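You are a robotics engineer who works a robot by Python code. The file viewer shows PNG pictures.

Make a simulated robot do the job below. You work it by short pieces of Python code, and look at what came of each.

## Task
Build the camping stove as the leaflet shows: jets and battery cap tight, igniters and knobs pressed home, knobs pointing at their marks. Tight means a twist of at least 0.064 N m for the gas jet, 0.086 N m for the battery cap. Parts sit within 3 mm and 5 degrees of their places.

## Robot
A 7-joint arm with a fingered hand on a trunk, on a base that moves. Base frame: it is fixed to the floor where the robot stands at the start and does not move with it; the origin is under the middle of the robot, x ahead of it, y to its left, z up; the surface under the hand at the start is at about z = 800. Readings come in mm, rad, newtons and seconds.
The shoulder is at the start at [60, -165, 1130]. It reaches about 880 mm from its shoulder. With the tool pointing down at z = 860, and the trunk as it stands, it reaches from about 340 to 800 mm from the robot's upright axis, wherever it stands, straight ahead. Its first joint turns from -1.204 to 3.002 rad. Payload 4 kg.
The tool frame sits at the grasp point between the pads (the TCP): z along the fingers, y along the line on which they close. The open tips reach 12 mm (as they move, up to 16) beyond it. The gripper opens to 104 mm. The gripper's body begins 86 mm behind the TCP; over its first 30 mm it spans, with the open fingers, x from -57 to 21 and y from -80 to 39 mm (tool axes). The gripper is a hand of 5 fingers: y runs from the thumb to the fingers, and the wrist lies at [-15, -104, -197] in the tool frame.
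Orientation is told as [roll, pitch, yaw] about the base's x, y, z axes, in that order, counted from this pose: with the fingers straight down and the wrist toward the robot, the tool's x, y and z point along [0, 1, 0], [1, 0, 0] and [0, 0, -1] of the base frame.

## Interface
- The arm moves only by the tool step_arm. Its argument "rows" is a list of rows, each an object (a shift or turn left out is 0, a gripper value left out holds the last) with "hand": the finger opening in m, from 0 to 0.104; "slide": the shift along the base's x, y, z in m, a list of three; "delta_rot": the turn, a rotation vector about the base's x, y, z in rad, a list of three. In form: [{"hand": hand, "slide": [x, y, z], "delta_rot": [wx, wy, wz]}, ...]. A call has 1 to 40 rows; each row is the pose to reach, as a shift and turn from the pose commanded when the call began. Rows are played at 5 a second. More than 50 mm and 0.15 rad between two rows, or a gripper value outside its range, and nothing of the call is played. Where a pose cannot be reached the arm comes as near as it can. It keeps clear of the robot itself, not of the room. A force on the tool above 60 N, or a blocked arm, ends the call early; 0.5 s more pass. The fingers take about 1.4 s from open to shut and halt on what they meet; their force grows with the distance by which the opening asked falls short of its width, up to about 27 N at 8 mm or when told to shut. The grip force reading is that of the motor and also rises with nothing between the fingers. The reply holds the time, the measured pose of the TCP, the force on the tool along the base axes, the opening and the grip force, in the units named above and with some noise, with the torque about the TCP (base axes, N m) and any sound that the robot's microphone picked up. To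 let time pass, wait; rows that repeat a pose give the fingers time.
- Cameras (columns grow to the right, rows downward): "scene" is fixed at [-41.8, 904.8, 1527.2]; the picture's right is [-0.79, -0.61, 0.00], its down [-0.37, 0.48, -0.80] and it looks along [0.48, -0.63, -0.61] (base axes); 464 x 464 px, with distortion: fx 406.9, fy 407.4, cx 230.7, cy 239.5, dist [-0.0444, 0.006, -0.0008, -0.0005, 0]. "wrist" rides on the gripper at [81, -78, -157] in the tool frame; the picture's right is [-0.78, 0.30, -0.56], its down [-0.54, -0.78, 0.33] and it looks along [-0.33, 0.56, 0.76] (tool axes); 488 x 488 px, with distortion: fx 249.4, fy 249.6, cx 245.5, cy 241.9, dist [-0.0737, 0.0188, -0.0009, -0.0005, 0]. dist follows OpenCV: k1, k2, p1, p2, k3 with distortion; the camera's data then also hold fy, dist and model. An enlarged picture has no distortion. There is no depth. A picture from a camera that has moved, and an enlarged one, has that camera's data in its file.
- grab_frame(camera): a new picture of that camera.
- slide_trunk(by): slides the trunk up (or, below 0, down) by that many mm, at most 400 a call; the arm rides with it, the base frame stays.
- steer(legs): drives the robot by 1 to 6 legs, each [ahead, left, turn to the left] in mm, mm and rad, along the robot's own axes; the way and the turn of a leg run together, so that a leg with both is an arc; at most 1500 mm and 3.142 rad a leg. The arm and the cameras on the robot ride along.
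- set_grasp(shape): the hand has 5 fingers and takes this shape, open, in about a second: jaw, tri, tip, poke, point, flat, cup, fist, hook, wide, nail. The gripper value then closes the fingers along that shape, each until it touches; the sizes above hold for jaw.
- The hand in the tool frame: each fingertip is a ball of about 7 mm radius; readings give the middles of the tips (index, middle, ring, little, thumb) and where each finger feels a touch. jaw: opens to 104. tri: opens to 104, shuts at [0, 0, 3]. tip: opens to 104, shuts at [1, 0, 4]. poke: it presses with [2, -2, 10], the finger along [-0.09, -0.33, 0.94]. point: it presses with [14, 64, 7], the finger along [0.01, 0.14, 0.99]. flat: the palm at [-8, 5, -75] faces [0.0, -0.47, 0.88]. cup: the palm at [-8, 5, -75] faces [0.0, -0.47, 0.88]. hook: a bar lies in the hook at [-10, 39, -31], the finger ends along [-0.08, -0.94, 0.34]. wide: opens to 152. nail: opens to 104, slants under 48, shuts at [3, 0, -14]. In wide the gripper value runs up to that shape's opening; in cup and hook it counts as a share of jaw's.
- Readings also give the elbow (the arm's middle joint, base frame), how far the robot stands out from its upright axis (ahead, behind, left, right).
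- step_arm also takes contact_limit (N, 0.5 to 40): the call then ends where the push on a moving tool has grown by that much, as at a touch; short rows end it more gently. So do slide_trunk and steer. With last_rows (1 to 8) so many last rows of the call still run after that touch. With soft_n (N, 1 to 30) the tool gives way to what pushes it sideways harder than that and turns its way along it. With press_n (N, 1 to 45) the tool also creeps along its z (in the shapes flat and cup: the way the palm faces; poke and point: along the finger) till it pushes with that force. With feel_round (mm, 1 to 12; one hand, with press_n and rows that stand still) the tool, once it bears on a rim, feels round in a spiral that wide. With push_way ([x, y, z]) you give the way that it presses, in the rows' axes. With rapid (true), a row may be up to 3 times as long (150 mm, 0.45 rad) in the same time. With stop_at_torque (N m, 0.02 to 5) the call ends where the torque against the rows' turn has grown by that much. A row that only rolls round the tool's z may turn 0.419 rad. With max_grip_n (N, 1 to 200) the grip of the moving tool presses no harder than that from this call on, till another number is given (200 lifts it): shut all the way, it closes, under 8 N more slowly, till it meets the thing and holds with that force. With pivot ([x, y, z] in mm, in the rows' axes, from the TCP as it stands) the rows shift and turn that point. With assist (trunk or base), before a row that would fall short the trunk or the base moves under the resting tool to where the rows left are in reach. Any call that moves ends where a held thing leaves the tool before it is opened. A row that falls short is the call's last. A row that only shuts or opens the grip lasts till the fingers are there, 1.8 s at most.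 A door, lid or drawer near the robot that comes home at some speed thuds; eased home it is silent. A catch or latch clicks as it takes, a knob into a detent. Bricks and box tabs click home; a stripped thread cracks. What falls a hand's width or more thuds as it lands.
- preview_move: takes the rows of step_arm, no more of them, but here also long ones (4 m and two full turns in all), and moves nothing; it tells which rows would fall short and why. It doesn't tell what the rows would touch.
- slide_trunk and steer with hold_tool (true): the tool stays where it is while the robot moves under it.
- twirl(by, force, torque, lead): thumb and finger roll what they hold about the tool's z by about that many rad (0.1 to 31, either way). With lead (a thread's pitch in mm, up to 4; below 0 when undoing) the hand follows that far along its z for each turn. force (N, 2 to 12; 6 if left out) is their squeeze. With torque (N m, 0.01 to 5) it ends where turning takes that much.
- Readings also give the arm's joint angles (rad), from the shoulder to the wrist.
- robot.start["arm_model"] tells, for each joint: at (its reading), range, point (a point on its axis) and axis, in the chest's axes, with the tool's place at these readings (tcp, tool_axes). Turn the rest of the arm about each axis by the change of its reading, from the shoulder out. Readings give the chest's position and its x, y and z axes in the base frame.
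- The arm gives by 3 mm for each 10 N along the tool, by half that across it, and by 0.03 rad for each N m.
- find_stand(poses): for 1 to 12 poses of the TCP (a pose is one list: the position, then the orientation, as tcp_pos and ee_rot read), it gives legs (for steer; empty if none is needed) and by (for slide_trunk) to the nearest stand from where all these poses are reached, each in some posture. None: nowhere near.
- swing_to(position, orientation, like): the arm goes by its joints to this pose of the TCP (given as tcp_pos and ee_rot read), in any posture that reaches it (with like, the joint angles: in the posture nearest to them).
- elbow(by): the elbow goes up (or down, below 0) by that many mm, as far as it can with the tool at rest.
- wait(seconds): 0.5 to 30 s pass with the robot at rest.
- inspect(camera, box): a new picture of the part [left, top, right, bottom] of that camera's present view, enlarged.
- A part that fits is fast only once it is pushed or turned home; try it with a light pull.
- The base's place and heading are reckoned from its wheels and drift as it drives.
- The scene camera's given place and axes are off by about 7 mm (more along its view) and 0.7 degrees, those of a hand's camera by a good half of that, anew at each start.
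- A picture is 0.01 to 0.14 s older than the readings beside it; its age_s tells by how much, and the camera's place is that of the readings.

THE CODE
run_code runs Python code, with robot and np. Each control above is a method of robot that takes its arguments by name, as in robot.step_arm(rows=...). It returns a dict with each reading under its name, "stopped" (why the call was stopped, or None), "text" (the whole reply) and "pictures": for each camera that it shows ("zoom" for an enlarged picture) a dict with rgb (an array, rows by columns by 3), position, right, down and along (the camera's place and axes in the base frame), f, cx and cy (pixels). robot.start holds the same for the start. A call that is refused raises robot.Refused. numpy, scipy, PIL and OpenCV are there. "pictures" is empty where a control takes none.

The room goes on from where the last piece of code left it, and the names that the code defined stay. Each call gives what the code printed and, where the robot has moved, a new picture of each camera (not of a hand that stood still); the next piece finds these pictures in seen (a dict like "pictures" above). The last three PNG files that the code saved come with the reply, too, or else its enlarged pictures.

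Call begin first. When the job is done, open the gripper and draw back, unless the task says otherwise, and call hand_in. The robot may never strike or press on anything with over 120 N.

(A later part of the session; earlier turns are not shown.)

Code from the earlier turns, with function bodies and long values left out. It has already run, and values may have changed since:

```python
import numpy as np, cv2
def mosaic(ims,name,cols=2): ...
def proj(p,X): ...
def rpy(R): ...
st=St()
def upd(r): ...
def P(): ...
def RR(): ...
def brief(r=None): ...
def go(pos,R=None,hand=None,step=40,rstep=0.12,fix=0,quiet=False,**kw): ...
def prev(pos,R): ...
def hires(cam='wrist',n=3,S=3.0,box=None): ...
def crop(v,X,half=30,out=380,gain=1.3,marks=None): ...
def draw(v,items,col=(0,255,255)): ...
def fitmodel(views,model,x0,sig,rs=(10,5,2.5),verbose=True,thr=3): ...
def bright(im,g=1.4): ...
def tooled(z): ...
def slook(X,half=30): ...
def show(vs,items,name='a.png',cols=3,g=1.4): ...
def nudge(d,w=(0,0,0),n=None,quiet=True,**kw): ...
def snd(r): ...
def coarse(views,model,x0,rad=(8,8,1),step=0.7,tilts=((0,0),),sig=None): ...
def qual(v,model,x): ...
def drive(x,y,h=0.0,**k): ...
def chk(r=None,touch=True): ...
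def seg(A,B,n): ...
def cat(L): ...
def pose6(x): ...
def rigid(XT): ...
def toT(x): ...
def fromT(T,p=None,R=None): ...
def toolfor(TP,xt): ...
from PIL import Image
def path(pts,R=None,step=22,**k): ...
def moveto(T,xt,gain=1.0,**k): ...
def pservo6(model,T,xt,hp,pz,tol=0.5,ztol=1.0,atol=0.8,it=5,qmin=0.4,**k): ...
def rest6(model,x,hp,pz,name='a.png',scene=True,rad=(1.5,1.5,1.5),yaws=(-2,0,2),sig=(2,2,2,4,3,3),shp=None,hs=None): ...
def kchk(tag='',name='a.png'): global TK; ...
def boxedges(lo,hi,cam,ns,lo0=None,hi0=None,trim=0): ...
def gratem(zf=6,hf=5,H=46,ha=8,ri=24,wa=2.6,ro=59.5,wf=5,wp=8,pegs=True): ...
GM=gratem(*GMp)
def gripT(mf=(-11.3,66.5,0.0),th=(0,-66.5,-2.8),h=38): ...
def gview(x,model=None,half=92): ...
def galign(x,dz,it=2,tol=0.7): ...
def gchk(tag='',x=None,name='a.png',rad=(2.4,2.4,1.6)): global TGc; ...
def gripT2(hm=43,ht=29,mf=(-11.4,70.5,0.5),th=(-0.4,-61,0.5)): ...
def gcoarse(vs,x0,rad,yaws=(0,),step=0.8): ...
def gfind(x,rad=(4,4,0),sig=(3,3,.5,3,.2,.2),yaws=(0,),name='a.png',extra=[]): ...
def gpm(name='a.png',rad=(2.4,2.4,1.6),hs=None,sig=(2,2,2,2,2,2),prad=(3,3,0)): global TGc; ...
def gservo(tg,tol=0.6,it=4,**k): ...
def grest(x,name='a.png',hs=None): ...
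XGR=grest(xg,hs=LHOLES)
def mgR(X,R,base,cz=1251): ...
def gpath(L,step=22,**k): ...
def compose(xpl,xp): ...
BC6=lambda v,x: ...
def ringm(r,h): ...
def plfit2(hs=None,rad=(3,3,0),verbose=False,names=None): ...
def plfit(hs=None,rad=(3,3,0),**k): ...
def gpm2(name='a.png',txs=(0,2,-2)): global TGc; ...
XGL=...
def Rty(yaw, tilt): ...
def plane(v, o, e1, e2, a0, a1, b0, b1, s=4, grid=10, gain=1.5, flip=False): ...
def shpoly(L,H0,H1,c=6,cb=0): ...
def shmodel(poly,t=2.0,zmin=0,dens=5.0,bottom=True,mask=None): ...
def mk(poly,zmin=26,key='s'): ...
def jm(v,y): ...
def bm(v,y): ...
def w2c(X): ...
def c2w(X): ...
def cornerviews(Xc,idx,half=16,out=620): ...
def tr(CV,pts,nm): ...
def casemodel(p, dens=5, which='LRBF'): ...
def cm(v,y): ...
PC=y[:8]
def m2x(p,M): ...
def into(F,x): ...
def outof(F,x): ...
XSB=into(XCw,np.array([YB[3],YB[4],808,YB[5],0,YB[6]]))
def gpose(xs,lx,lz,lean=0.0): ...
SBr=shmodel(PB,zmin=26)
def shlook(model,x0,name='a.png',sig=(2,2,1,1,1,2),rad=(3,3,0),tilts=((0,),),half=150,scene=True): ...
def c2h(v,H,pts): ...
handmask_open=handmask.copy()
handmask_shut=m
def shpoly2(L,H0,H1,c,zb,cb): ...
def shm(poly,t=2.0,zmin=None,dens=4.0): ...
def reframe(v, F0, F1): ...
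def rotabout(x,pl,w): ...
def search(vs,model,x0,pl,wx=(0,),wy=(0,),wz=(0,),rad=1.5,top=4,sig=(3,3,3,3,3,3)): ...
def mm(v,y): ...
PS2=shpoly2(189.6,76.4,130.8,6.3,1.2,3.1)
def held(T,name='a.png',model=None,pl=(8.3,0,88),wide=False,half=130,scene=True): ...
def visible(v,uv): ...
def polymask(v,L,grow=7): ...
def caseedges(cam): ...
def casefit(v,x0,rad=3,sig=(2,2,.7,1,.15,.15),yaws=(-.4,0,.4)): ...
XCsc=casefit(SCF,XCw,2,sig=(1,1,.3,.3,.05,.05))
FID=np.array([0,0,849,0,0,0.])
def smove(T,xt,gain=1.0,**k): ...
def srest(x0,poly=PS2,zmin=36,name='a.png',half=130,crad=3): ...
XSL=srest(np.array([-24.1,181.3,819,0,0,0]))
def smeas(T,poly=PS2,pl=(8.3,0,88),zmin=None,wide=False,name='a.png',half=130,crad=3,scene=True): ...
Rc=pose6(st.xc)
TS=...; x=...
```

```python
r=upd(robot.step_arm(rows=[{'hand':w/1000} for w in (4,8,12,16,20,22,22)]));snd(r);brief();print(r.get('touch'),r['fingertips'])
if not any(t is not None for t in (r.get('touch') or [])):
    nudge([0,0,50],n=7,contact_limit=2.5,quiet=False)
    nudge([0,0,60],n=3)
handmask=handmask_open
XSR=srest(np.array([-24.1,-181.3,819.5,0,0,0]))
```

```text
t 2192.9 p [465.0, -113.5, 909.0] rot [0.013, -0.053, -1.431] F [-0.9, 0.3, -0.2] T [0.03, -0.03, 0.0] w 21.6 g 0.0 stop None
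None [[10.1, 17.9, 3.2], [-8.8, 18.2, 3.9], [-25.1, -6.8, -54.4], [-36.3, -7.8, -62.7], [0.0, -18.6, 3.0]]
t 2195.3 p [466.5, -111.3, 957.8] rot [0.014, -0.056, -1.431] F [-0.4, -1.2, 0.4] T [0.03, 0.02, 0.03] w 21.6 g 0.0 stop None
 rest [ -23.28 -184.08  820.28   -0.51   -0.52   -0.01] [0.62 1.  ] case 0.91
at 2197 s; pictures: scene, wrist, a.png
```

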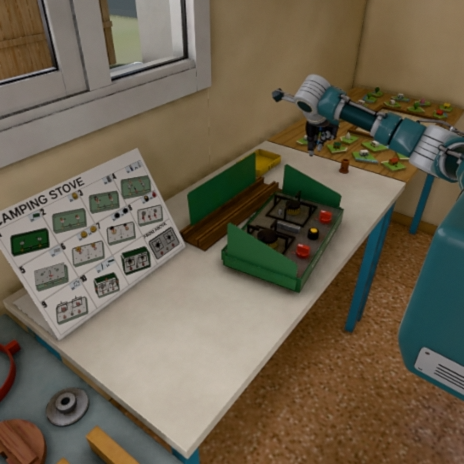

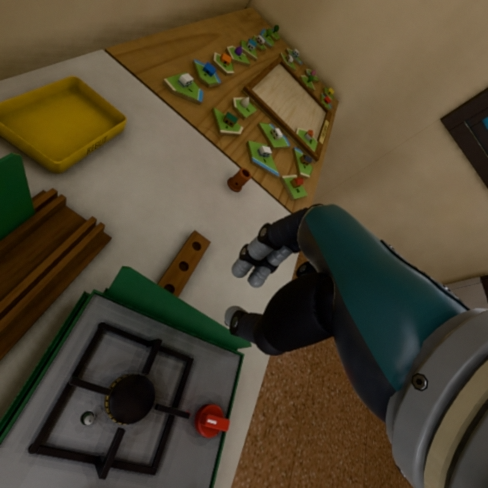

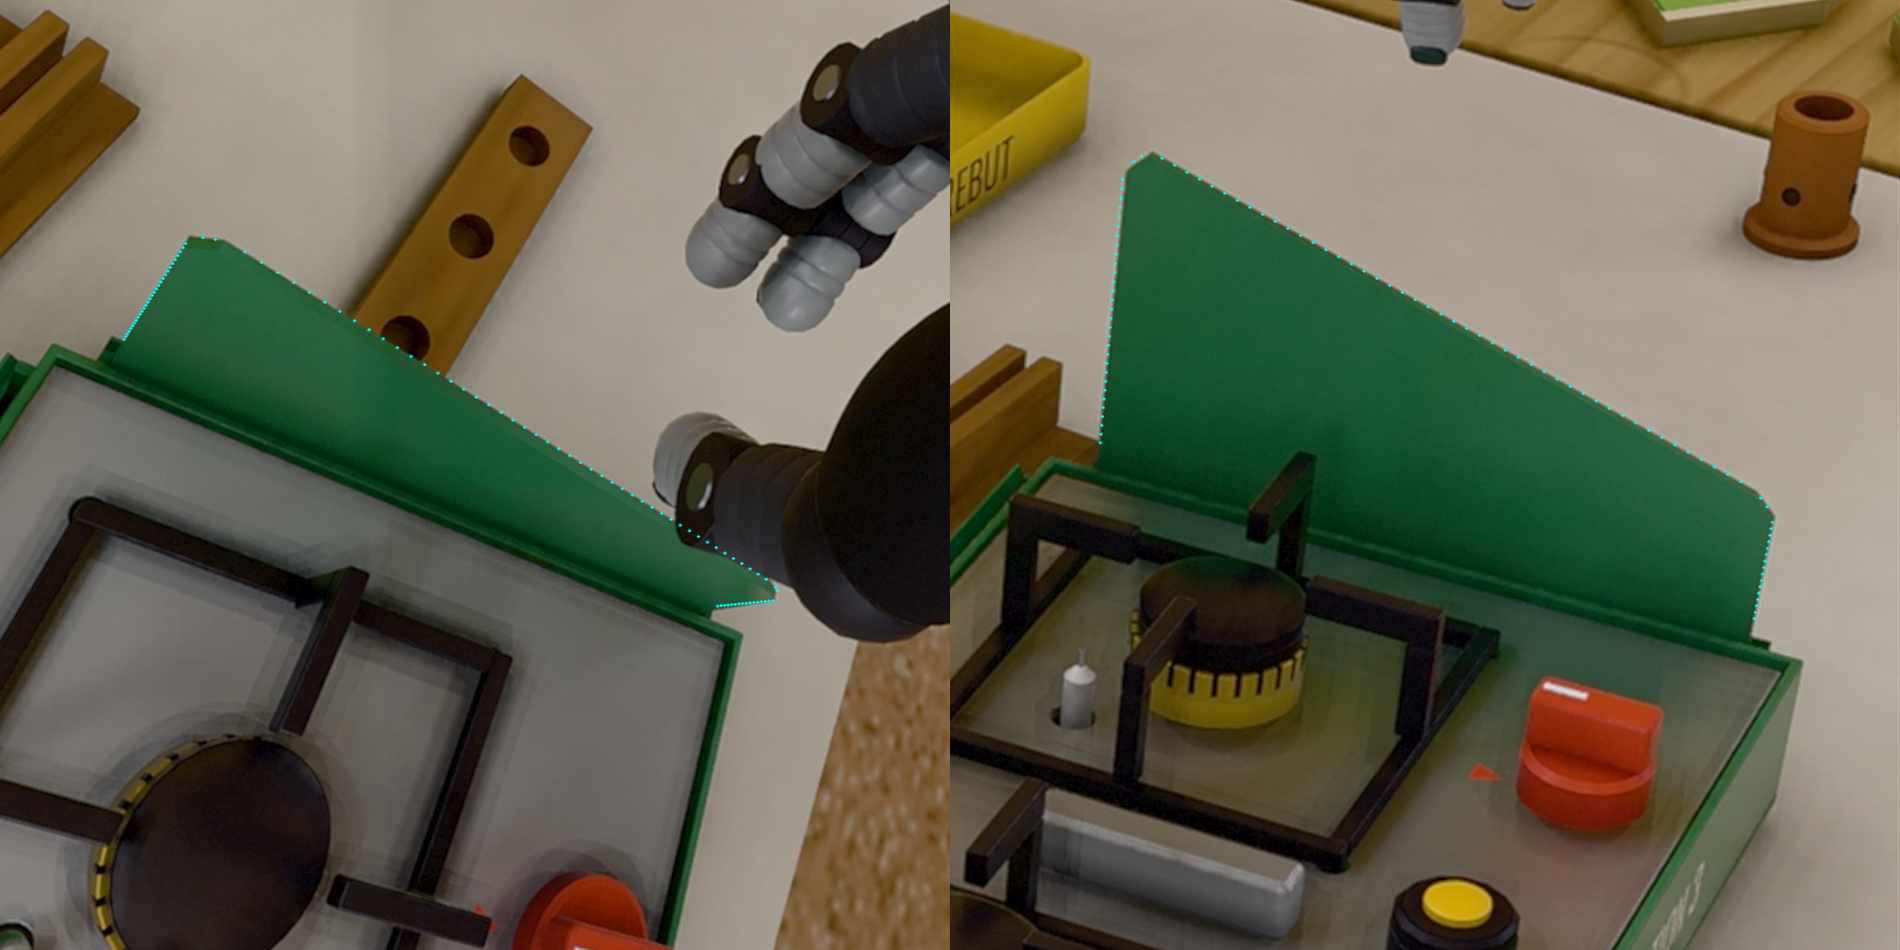

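```python
others=[(PS2,XSL.copy()),(PS2,XSR.copy())]
go([480,60,1060],[0,0,-0.3]);chk(touch=False)
drive(-30,260)
F=st.xc.copy();F[4:]=0;xs=outof(F,XSB);p,R=gpose(xs,0,113,0.0);print(p,prev(p,R))
go(p+[-70,60,130],R)
upd(robot.wait(seconds=0.5));H=tooled(hires());H['mask']=polymask(H,[(p_,outof(st.xc,x_)) for p_,x_ in others],25)
st.xc=casefit(H,st.xc,14,yaws=(-1.2,-.8,-.4,0,.4,.8,1.2));print(st.xc,casefit.q);H['mask']=None
F=st.xc.copy();F[4:]=0;xs=outof(F,XSB)
x=coarse([H],SBr,xs,(4,4,0),step=0.7,tilts=[(a,) for a in (-.8,-.4,0,.4,.8)]);x=fitmodel([H],SBr,x,[2,2,.5,.5,.1,.3],rs=(6,4,3));print(x-xs,qual(H,SBr,x));xs=x;HB0=H
v=crop(H,[600,60,850],280,out=1300,gain=1);show([v],[casefit.m(H,st.xc)[0],SBr(H,xs)[0]],'a.png',1)
```

```text
t 2199.3 p [483.0, 58.0, 1060.8] rot [-0.006, 0.001, -0.298] F [-1.3, 0.3, 0.3] T [0.0, 0.02, 0.01] w 21.6 g 0.0 stop None
base [-33.4, 263.6, -0.011] None [563.5, -125.3, 1059.0]
[670.32  39.53 920.83] every row is in reach
fingertips at the last pose, as now bent (base frame): [[688.0, 49.0, 918.0], [689.0, 32.0, 918.0], [665.0, 14.0, 977.0], [664.0, 3.0, 984.0], [651.0, 39.0, 919.0]]
t 2203.3 p [599.1, 99.8, 1052.9] rot [-0.006, -0.002, 0.051] F [-0.4, 0.3, -1.1] T [-0.04, -0.05, -0.02] w 21.6 g 0.0 stop None
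[446.27  78.49 849.62  10.71   0.07  -0.3 ] 0.98
[671.44  43.97 808.62  92.83  -0.17   3.33] n 50 med 0.01
[ 1.18 -5.27  0.   -0.   -0.06 -0.08] 0.4766355140186916
at 2204 s; pictures: scene, wrist, a.png
```

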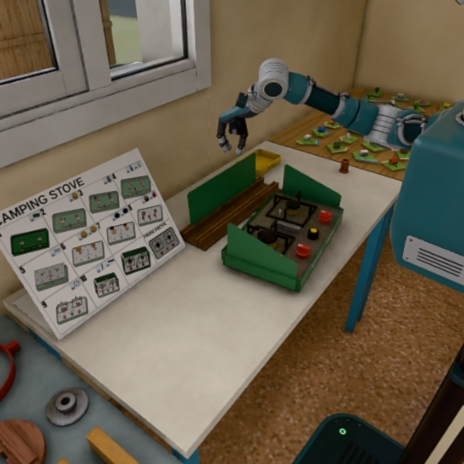

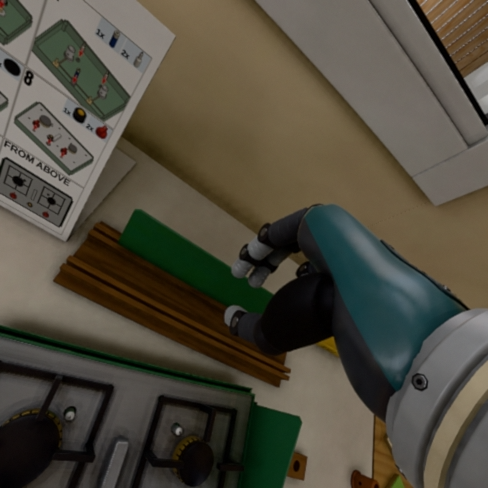

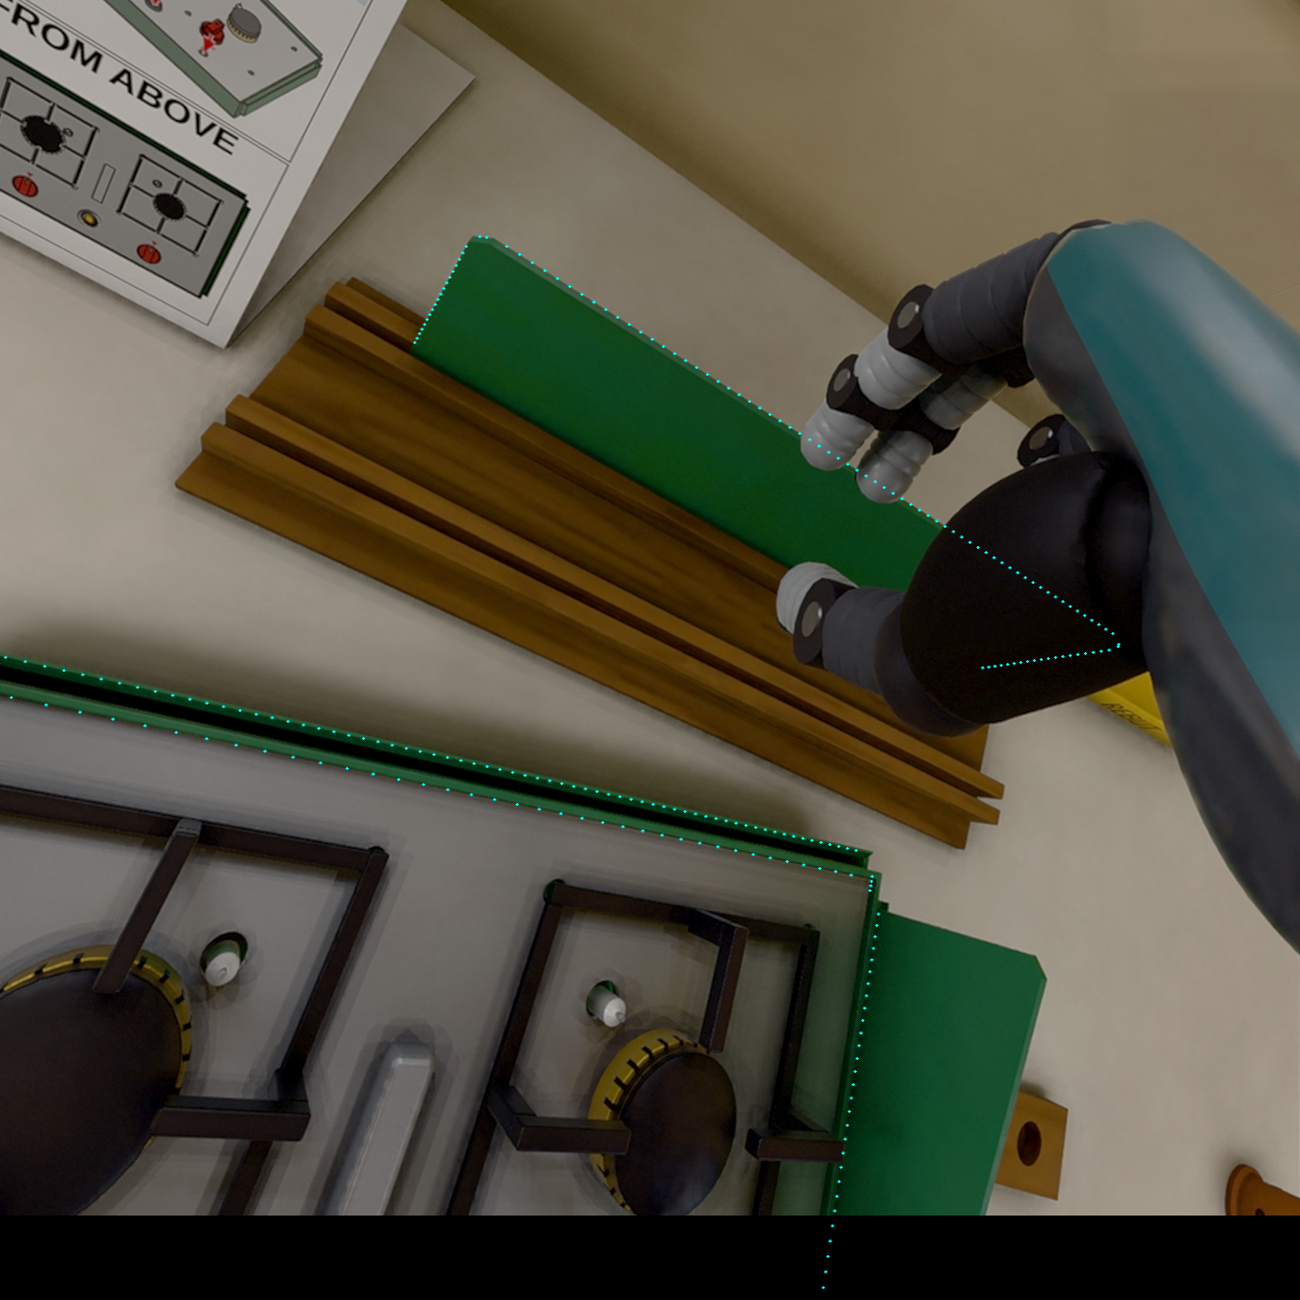

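```python
p,R=gpose(xs,0,113,0.0);p0,_=gpose(xs,0,113,0.6);print(p0)
go(p0+[2,0,45],R,quiet=True);chk(touch=False)
upd(robot.wait(seconds=0.5));H1=tooled(hires())
x=fitmodel([H1,HB0],SBr,xs,[2,2,.7,.5,.1,.3],rs=(8,5,3));print(x-xs,qual(H1,SBr,x));xs=x
p0,_=gpose(xs,0,113,0.6);print(p0)
go(p0,R,step=8,contact_limit=2.5);chk(touch=False)
upd(robot.wait(seconds=0.5));H1=tooled(hires());print(st.r.get('touch'),st.r['mean force'])
x=coarse([H1],SBr,xs,(2,2,0),step=0.5);x=fitmodel([H1],SBr,x,[2,2,.5,.5,.2,.3],rs=(6,4,3));print(x-xs,qual(H1,SBr,x),toT(x)[0]+toT(x)[1]@[0,0,109.5])
s=slook(P()+[-12,-10,-20],150)
mosaic([cv2.resize(draw(dict(H1,rgb=bright(H1['rgb'],1.5)),[SBr(H1,x)[0]]),(1000,1000)),cv2.resize(bright(s['rgb'],1.5),(1000,1000))],'a.png',2)
```

```text
[675.38  44.17 921.55]
[671.44  43.96 807.98  92.82  -0.12   3.04] n 120 med 0.29
[ 0.   -0.01 -0.64 -0.01  0.05 -0.3 ] 0.6728971962616822
[675.03  44.1  920.92]
t 2207.6 p [678.5, 44.2, 924.6] rot [0.003, 0.002, 0.054] F [-0.8, -0.1, 0.7] T [-0.01, -0.03, 0.01] w 21.6 g 0.1 stop None
None [0.19, -0.47, -0.3]
[671.61  42.87 808.13  92.85  -0.24   3.1 ] n 62 med 0.23
[ 0.17 -1.08  0.16  0.03 -0.12  0.06] 0.5514018691588785 [-0.32 -1.39  7.23]
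at 2208 s; pictures: scene, wrist, a.png
```

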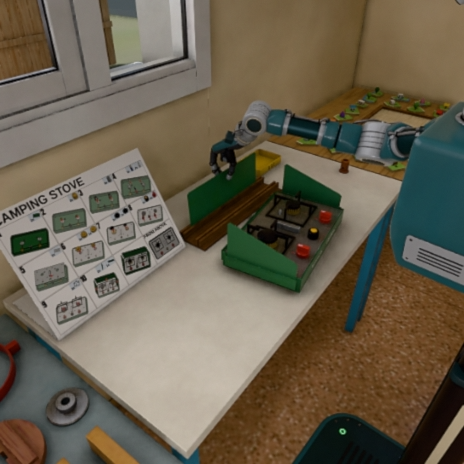

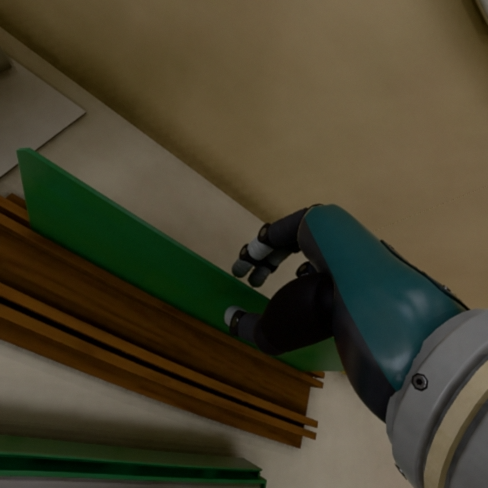

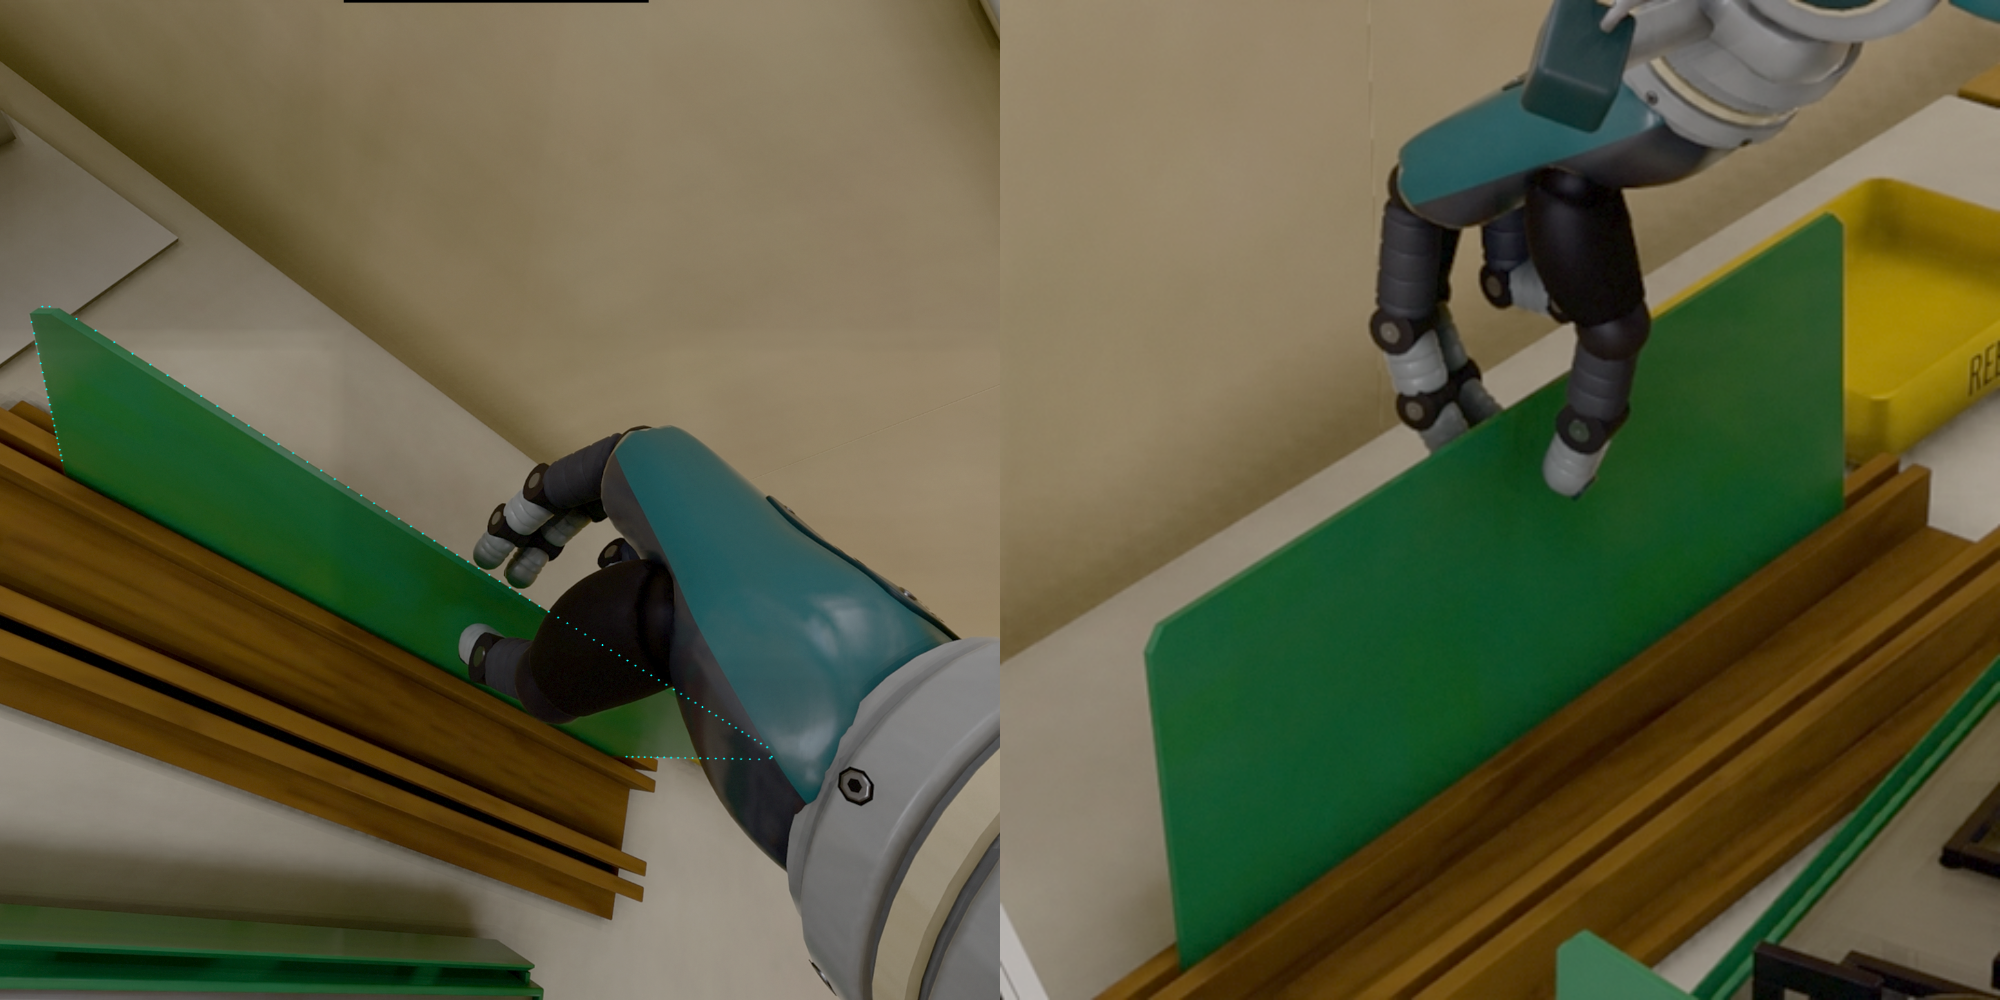

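```python
xs=x.copy()
nudge([-2.6,-0.3,-5],n=3,contact_limit=2.5);brief()
r=upd(robot.step_arm(rows=[{'hand':w/1000} for w in (18,14,10,6,2,0,0,0)],max_grip_n=14));snd(r);brief();print(r.get('touch'),r['fingertips'],r['mean force']);chk()
handmask=handmask_shut
nudge([0.2,0,6],n=4,contact_limit=7,quiet=False);chk()
PB2=shpoly2(338.5,130.8,130.8,6.2,1.2,3.1);PLB=(0,0,109)
x0=xs.copy();x0[2]+=6
TB=held(toT(x0),model=shm(PB2,zmin=22),pl=PLB,wide=True,half=200);print(st.r['touch'])
```

```text
t 2209.1 p [676.8, 45.1, 919.6] rot [0.003, 0.001, 0.053] F [0.4, -0.4, -0.4] T [-0.04, 0.02, -0.02] w 21.6 g 0.1 stop None
t 2212.0 p [676.9, 45.2, 920.1] rot [0.004, 0.001, 0.053] F [0.9, -0.7, 0.3] T [0.01, -0.03, -0.04] w 7.0 g 13.8 stop None
[[8.9, 2.6, 2.0], [-9.4, 3.7, 1.3], None, None, [1.1, -0.4, 1.7]] [[9.1, 7.9, 3.2], [-8.3, 7.8, 3.6], [-25.3, -6.4, -63.5], [-37.0, -5.9, -69.6], [1.1, -5.4, 0.8]] [0.26, -0.01, 0.02]
t 2213.2 p [675.6, 45.2, 924.2] rot [0.004, 0.001, 0.053] F [-0.3, -0.7, -1.7] T [0.02, -0.01, -0.01] w 5.8 g 13.8 stop None
 held [671.15  44.04 811.8   92.82   0.17   3.58] q [0.61] pinch in tool [-1.62  2.18  3.7 ] rot [ 3.51 -0.12 -0.22] F [-0.18, 0.08, -2.16]
[[8.2, 4.0, 2.8], [-9.1, 3.4, 1.9], None, None, [0.1, 0.7, 2.7]]
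at 2214 s; pictures: scene, wrist, a.png
```

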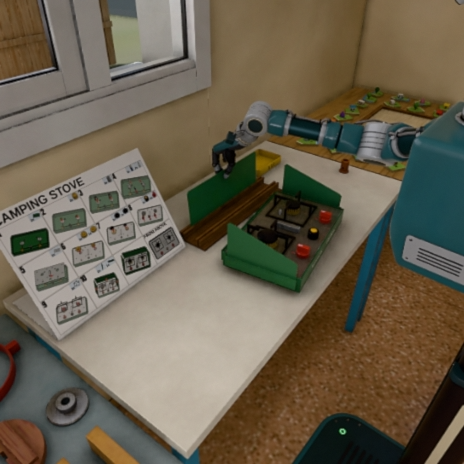

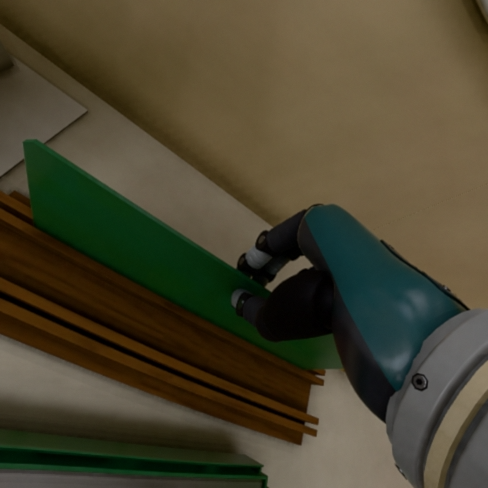

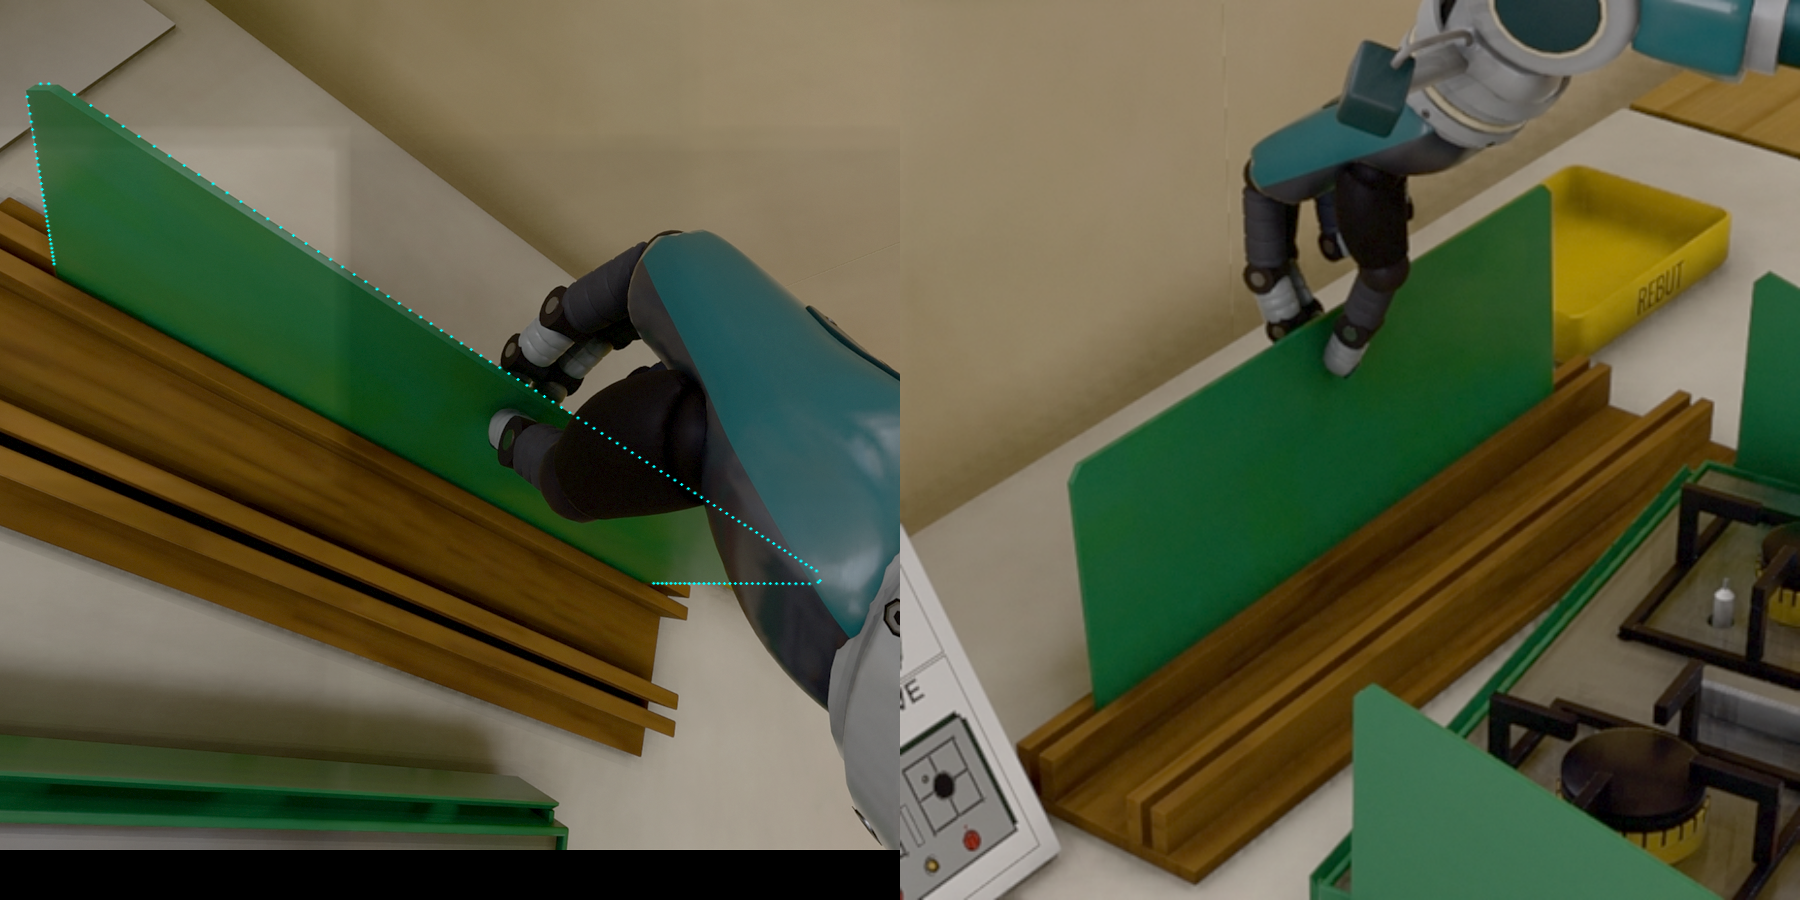

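```python
nudge([0.5,0,34],n=9,contact_limit=6,quiet=False);chk()
upd(robot.wait(seconds=0.5));H=tooled(hires());x0=fromT(TB)
F=st.xc.copy();F[4:]=0;F[2]=849
F[:3]+=(xs[:3]-outof(F,XSB)[:3])*[1,1,0];print(F);st.xc=F.copy()
Sv=reframe(slook(outof(XCsc,into(F,x0))[:3]+[0,0,60],170),XCsc,F)
SBh=shm(PB2)
x,q=search([H,Sv],SBh,x0,PLB,wx=np.arange(-3,7.1,1),wy=(-1,0,1),wz=np.arange(-6,6.1,1),rad=1.5,top=6);print(x,q)
def mm(v,y): return SBh(v,y[:6]+(np.r_[y[10:13],0,0,0] if v is Sv else 0),shpoly2(y[6],y[7],y[7],6.2,y[8],y[9]))
y=fitmodel([H,Sv],mm,np.r_[x,338.5,130.8,1.2,3.1,0,0,0],[2,2,2,2,2,2,.5,.3,.5,.5,1,1,1],rs=(10,6,4,3));print([qual(v,mm,y) for v in (H,Sv)])
TB=toT(y[:6]);print(TB[0]+TB[1]@PLB,st.r['touch'])
v=crop(H,x[:3]+[0,0,70],210,out=1000,gain=1);Sb=crop(Sv,x[:3]+[0,0,60],165,out=1000,gain=1)
mosaic([draw(dict(v,rgb=bright(v['rgb'],1.5)),[mm(H,y)[0]]),draw(dict(Sb,rgb=bright(Sb['rgb'],1.5)),[mm(Sv,y)[0]])],'a.png',2)
```

```text
t 2216.0 p [676.9, 44.7, 958.9] rot [0.004, 0.001, 0.052] F [-0.3, -0.9, -1.0] T [-0.04, -0.02, 0.03] w 5.8 g 14.0 stop None
[447.62  72.12 849.    10.71   0.     0.  ]
[672.58  43.62 846.89  92.4    0.21   3.3 ] [0.75 0.96]
[672.3   44.4  846.11  92.24  -0.12   3.77 337.92 130.35   2.39   2.5    0.09  -1.72  -0.06] n 404 med 0.23
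[np.float64(0.7629310344827587), np.float64(0.9655172413793104)]
[-0.32  2.56  3.92] [[7.8, 3.8, 3.7], [-9.0, 3.8, 2.6], None, None, [0.5, 0.6, 2.1]]
at 2217 s; pictures: scene, wrist, a.png
```

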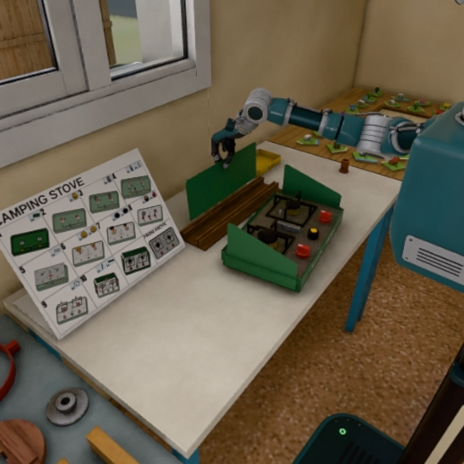

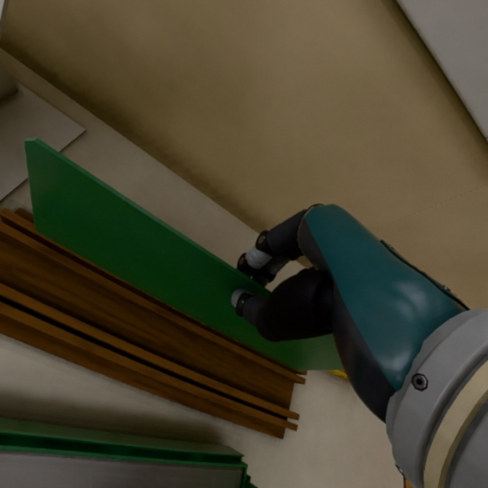

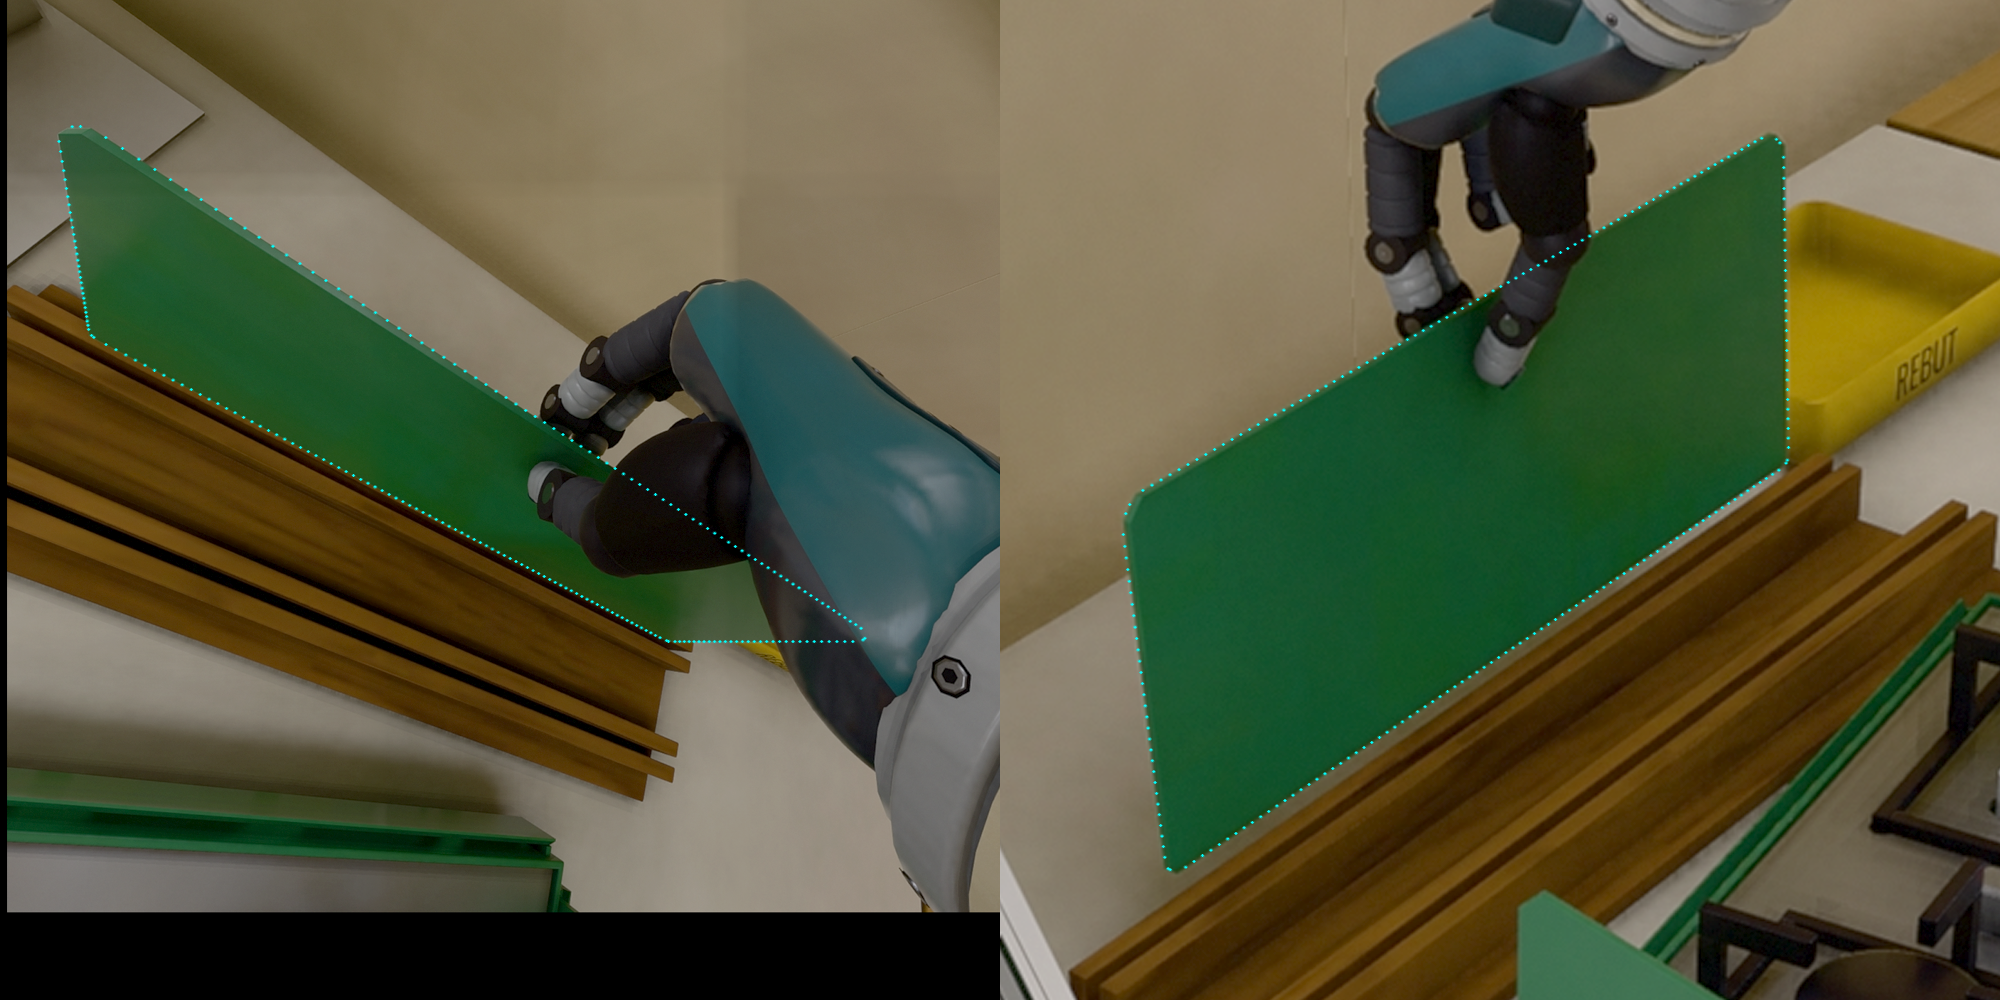

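```python
PB2=shpoly2(338.2,130.5,130.5,6.2,1.6,2.8);SBh=shm(PB2)
pt,Rt=toolfor(TB,outof(F,np.array([102,0,872,90,0,0])));print(pt,rpy(Rt))
path([P()+[0,0,22],pt+[30,-5,3],pt],Rt,step=9);chk()
def caseedges(cam,_old=globals().setdefault('caseedges0',caseedges)):
    fv,fz,rv,u0,u1,fu,hs,hb=PC;L=[_old(cam)]
    for s in (1,-1):
        if s*cam[1]<hb-10: L.append(seg([fu,s*hb,fz],[u1+3.5,s*hb,-0.5],6))
        if s*cam[1]<rv-10: L.append(seg([u1-.5,s*rv,3],[u1-9,s*rv,3],8))
    return cat(L)
upd(robot.wait(seconds=0.5));H=tooled(hires());x0=fromT(TB)
Xc=rigid(caseedges(pose6(F).T@(H['position']-F[:3])))(H,F)[0]
Image.fromarray(draw(dict(H,rgb=bright(H['rgb'],1.6)),[Xc,SBh(H,x0)[0]])).save('a.png')
```

```text
[545.02  90.82 984.75] [ 0.   -0.06  0.2 ]
t 2222.3 p [543.7, 91.3, 985.9] rot [-0.001, -0.072, 0.197] F [-0.4, -0.3, -1.2] T [0.02, 0.0, 0.06] w 5.8 g 14.0 stop None
   [[7.7, 2.6, 3.1], [-8.7, 2.3, 1.7], None, None, [0.2, 0.1, 2.7]]
at 2223 s; pictures: scene, wrist, a.png
```

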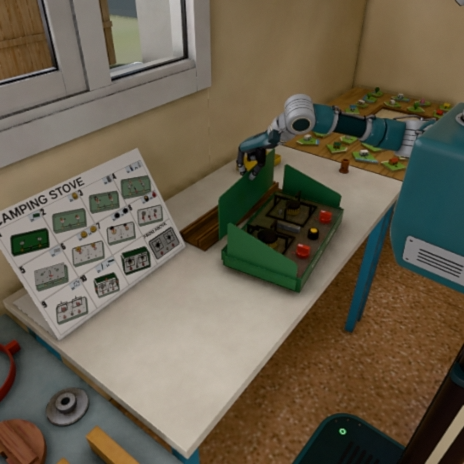

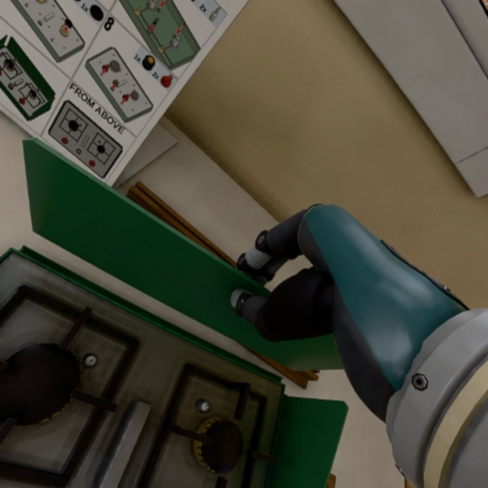

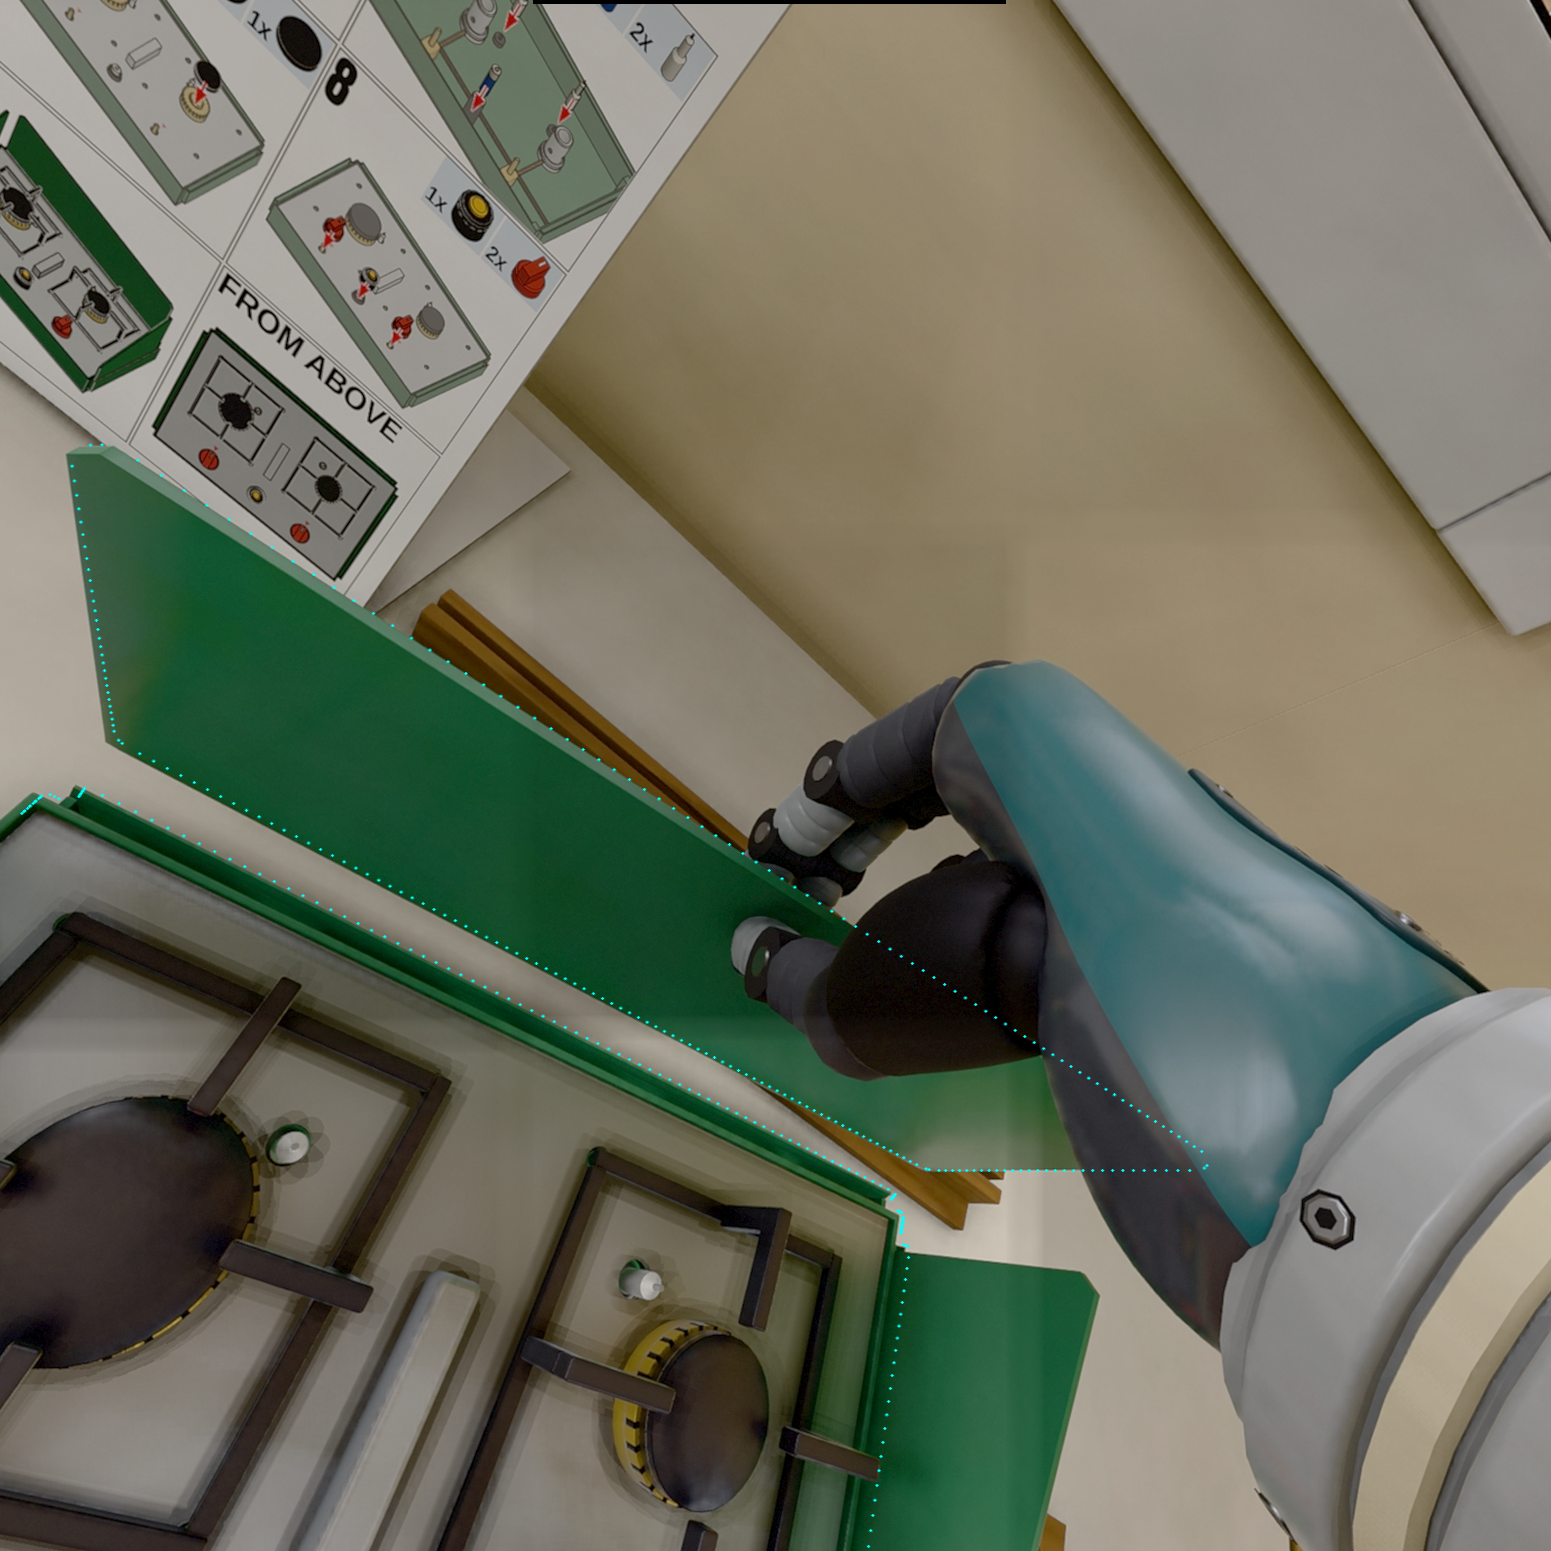

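```python
H['mask']=polymask(H,[(PB2,x0)],12)*polymask(H,[(p_,outof(F,x_)) for p_,x_ in others],4)
F=casefit(H,F,4);print(F,casefit.q);st.xc=F.copy();Hc=reframe(H,F,FID)
GRs=[]
for g in (XGL,XGR):
    g0=np.array(g,float)+[0.7,-0.2,0,0,0,0];g1=fitmodel([Hc],GM,g0,(1.5,1.5,.3,.5,.1,.1),rs=(7,5,3),verbose=False);print(g1,qual(Hc,GM,g1));GRs.append(g1)
def casefit(v,x0,rad=3,sig=(2,2,.7,1,.15,.15),yaws=(-.4,0,.4)):
    cam=pose6(x0).T@(v['position']-x0[:3]);L=[caseedges(cam)];vv=reframe(v,x0,FID)
    for g in GRs: X,T=GM(vv,g);L.append((X[::3]-[0,0,849],T[::3]))
    m=rigid(cat(L))
    x=coarse([v],m,x0,(rad,rad,0),step=0.7,tilts=[(a,) for a in yaws]) if rad else x0
    x=fitmodel([v],m,x,sig,rs=(6,4,3),verbose=False);casefit.m=m;X=m(v,x)[0];casefit.q=round(float(qual(v,m,x)/max(1e-6,visible(v,proj(v,X)).mean())),2)
    return x
print(casefit(H,F,3),casefit.q)
BK=dict(poly=PB2,pl=PLB,half=200)
x,TB=smeas(TB,wide=True,**BK)
smove(TB,[87.9,0,861,90,0,0],n=6,contact_limit=3);chk()
x,TB=smeas(TB,**BK)
```

```text
[446.36  74.3  849.04  10.69  -0.01   0.02] 0.96
[  0.36  88.71 843.63  -0.04   0.08  -0.29] 0.47368421052631576
[ -0.18 -89.91 843.59  -0.03   0.12  -0.03] 0.5986842105263158
[446.38  74.29 849.02  10.69   0.     0.03] 0.9
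 shield [100.71  -0.89 873.15  90.02   0.19   0.31] (wrist only [100.67  -0.98 873.35  90.06   0.25   0.29] ) q [0.77 0.87] case 0.91 
    corners [[100.8, -170.0, 873.8], [100.7, 168.2, 874.9]] pinch [-0.35  2.17  3.81] rot [ 4.35 -0.11 -0.59] F [0.05, 0.2, -1.64]
 shield [ 86.26   0.91 859.91  90.06   0.21   0.71] (wrist only [ 86.12   0.59 860.48  90.12   0.29   0.62] ) q [0.77 0.79] case 0.85 
    corners [[86.4, -168.2, 860.5], [86.1, 170.0, 861.7]] pinch [-0.38  2.3   4.07] rot [ 4.78 -0.13 -0.55] F [-0.21, -0.17, -2.28]
at 2225 s; pictures: scene, wrist, a.png
```

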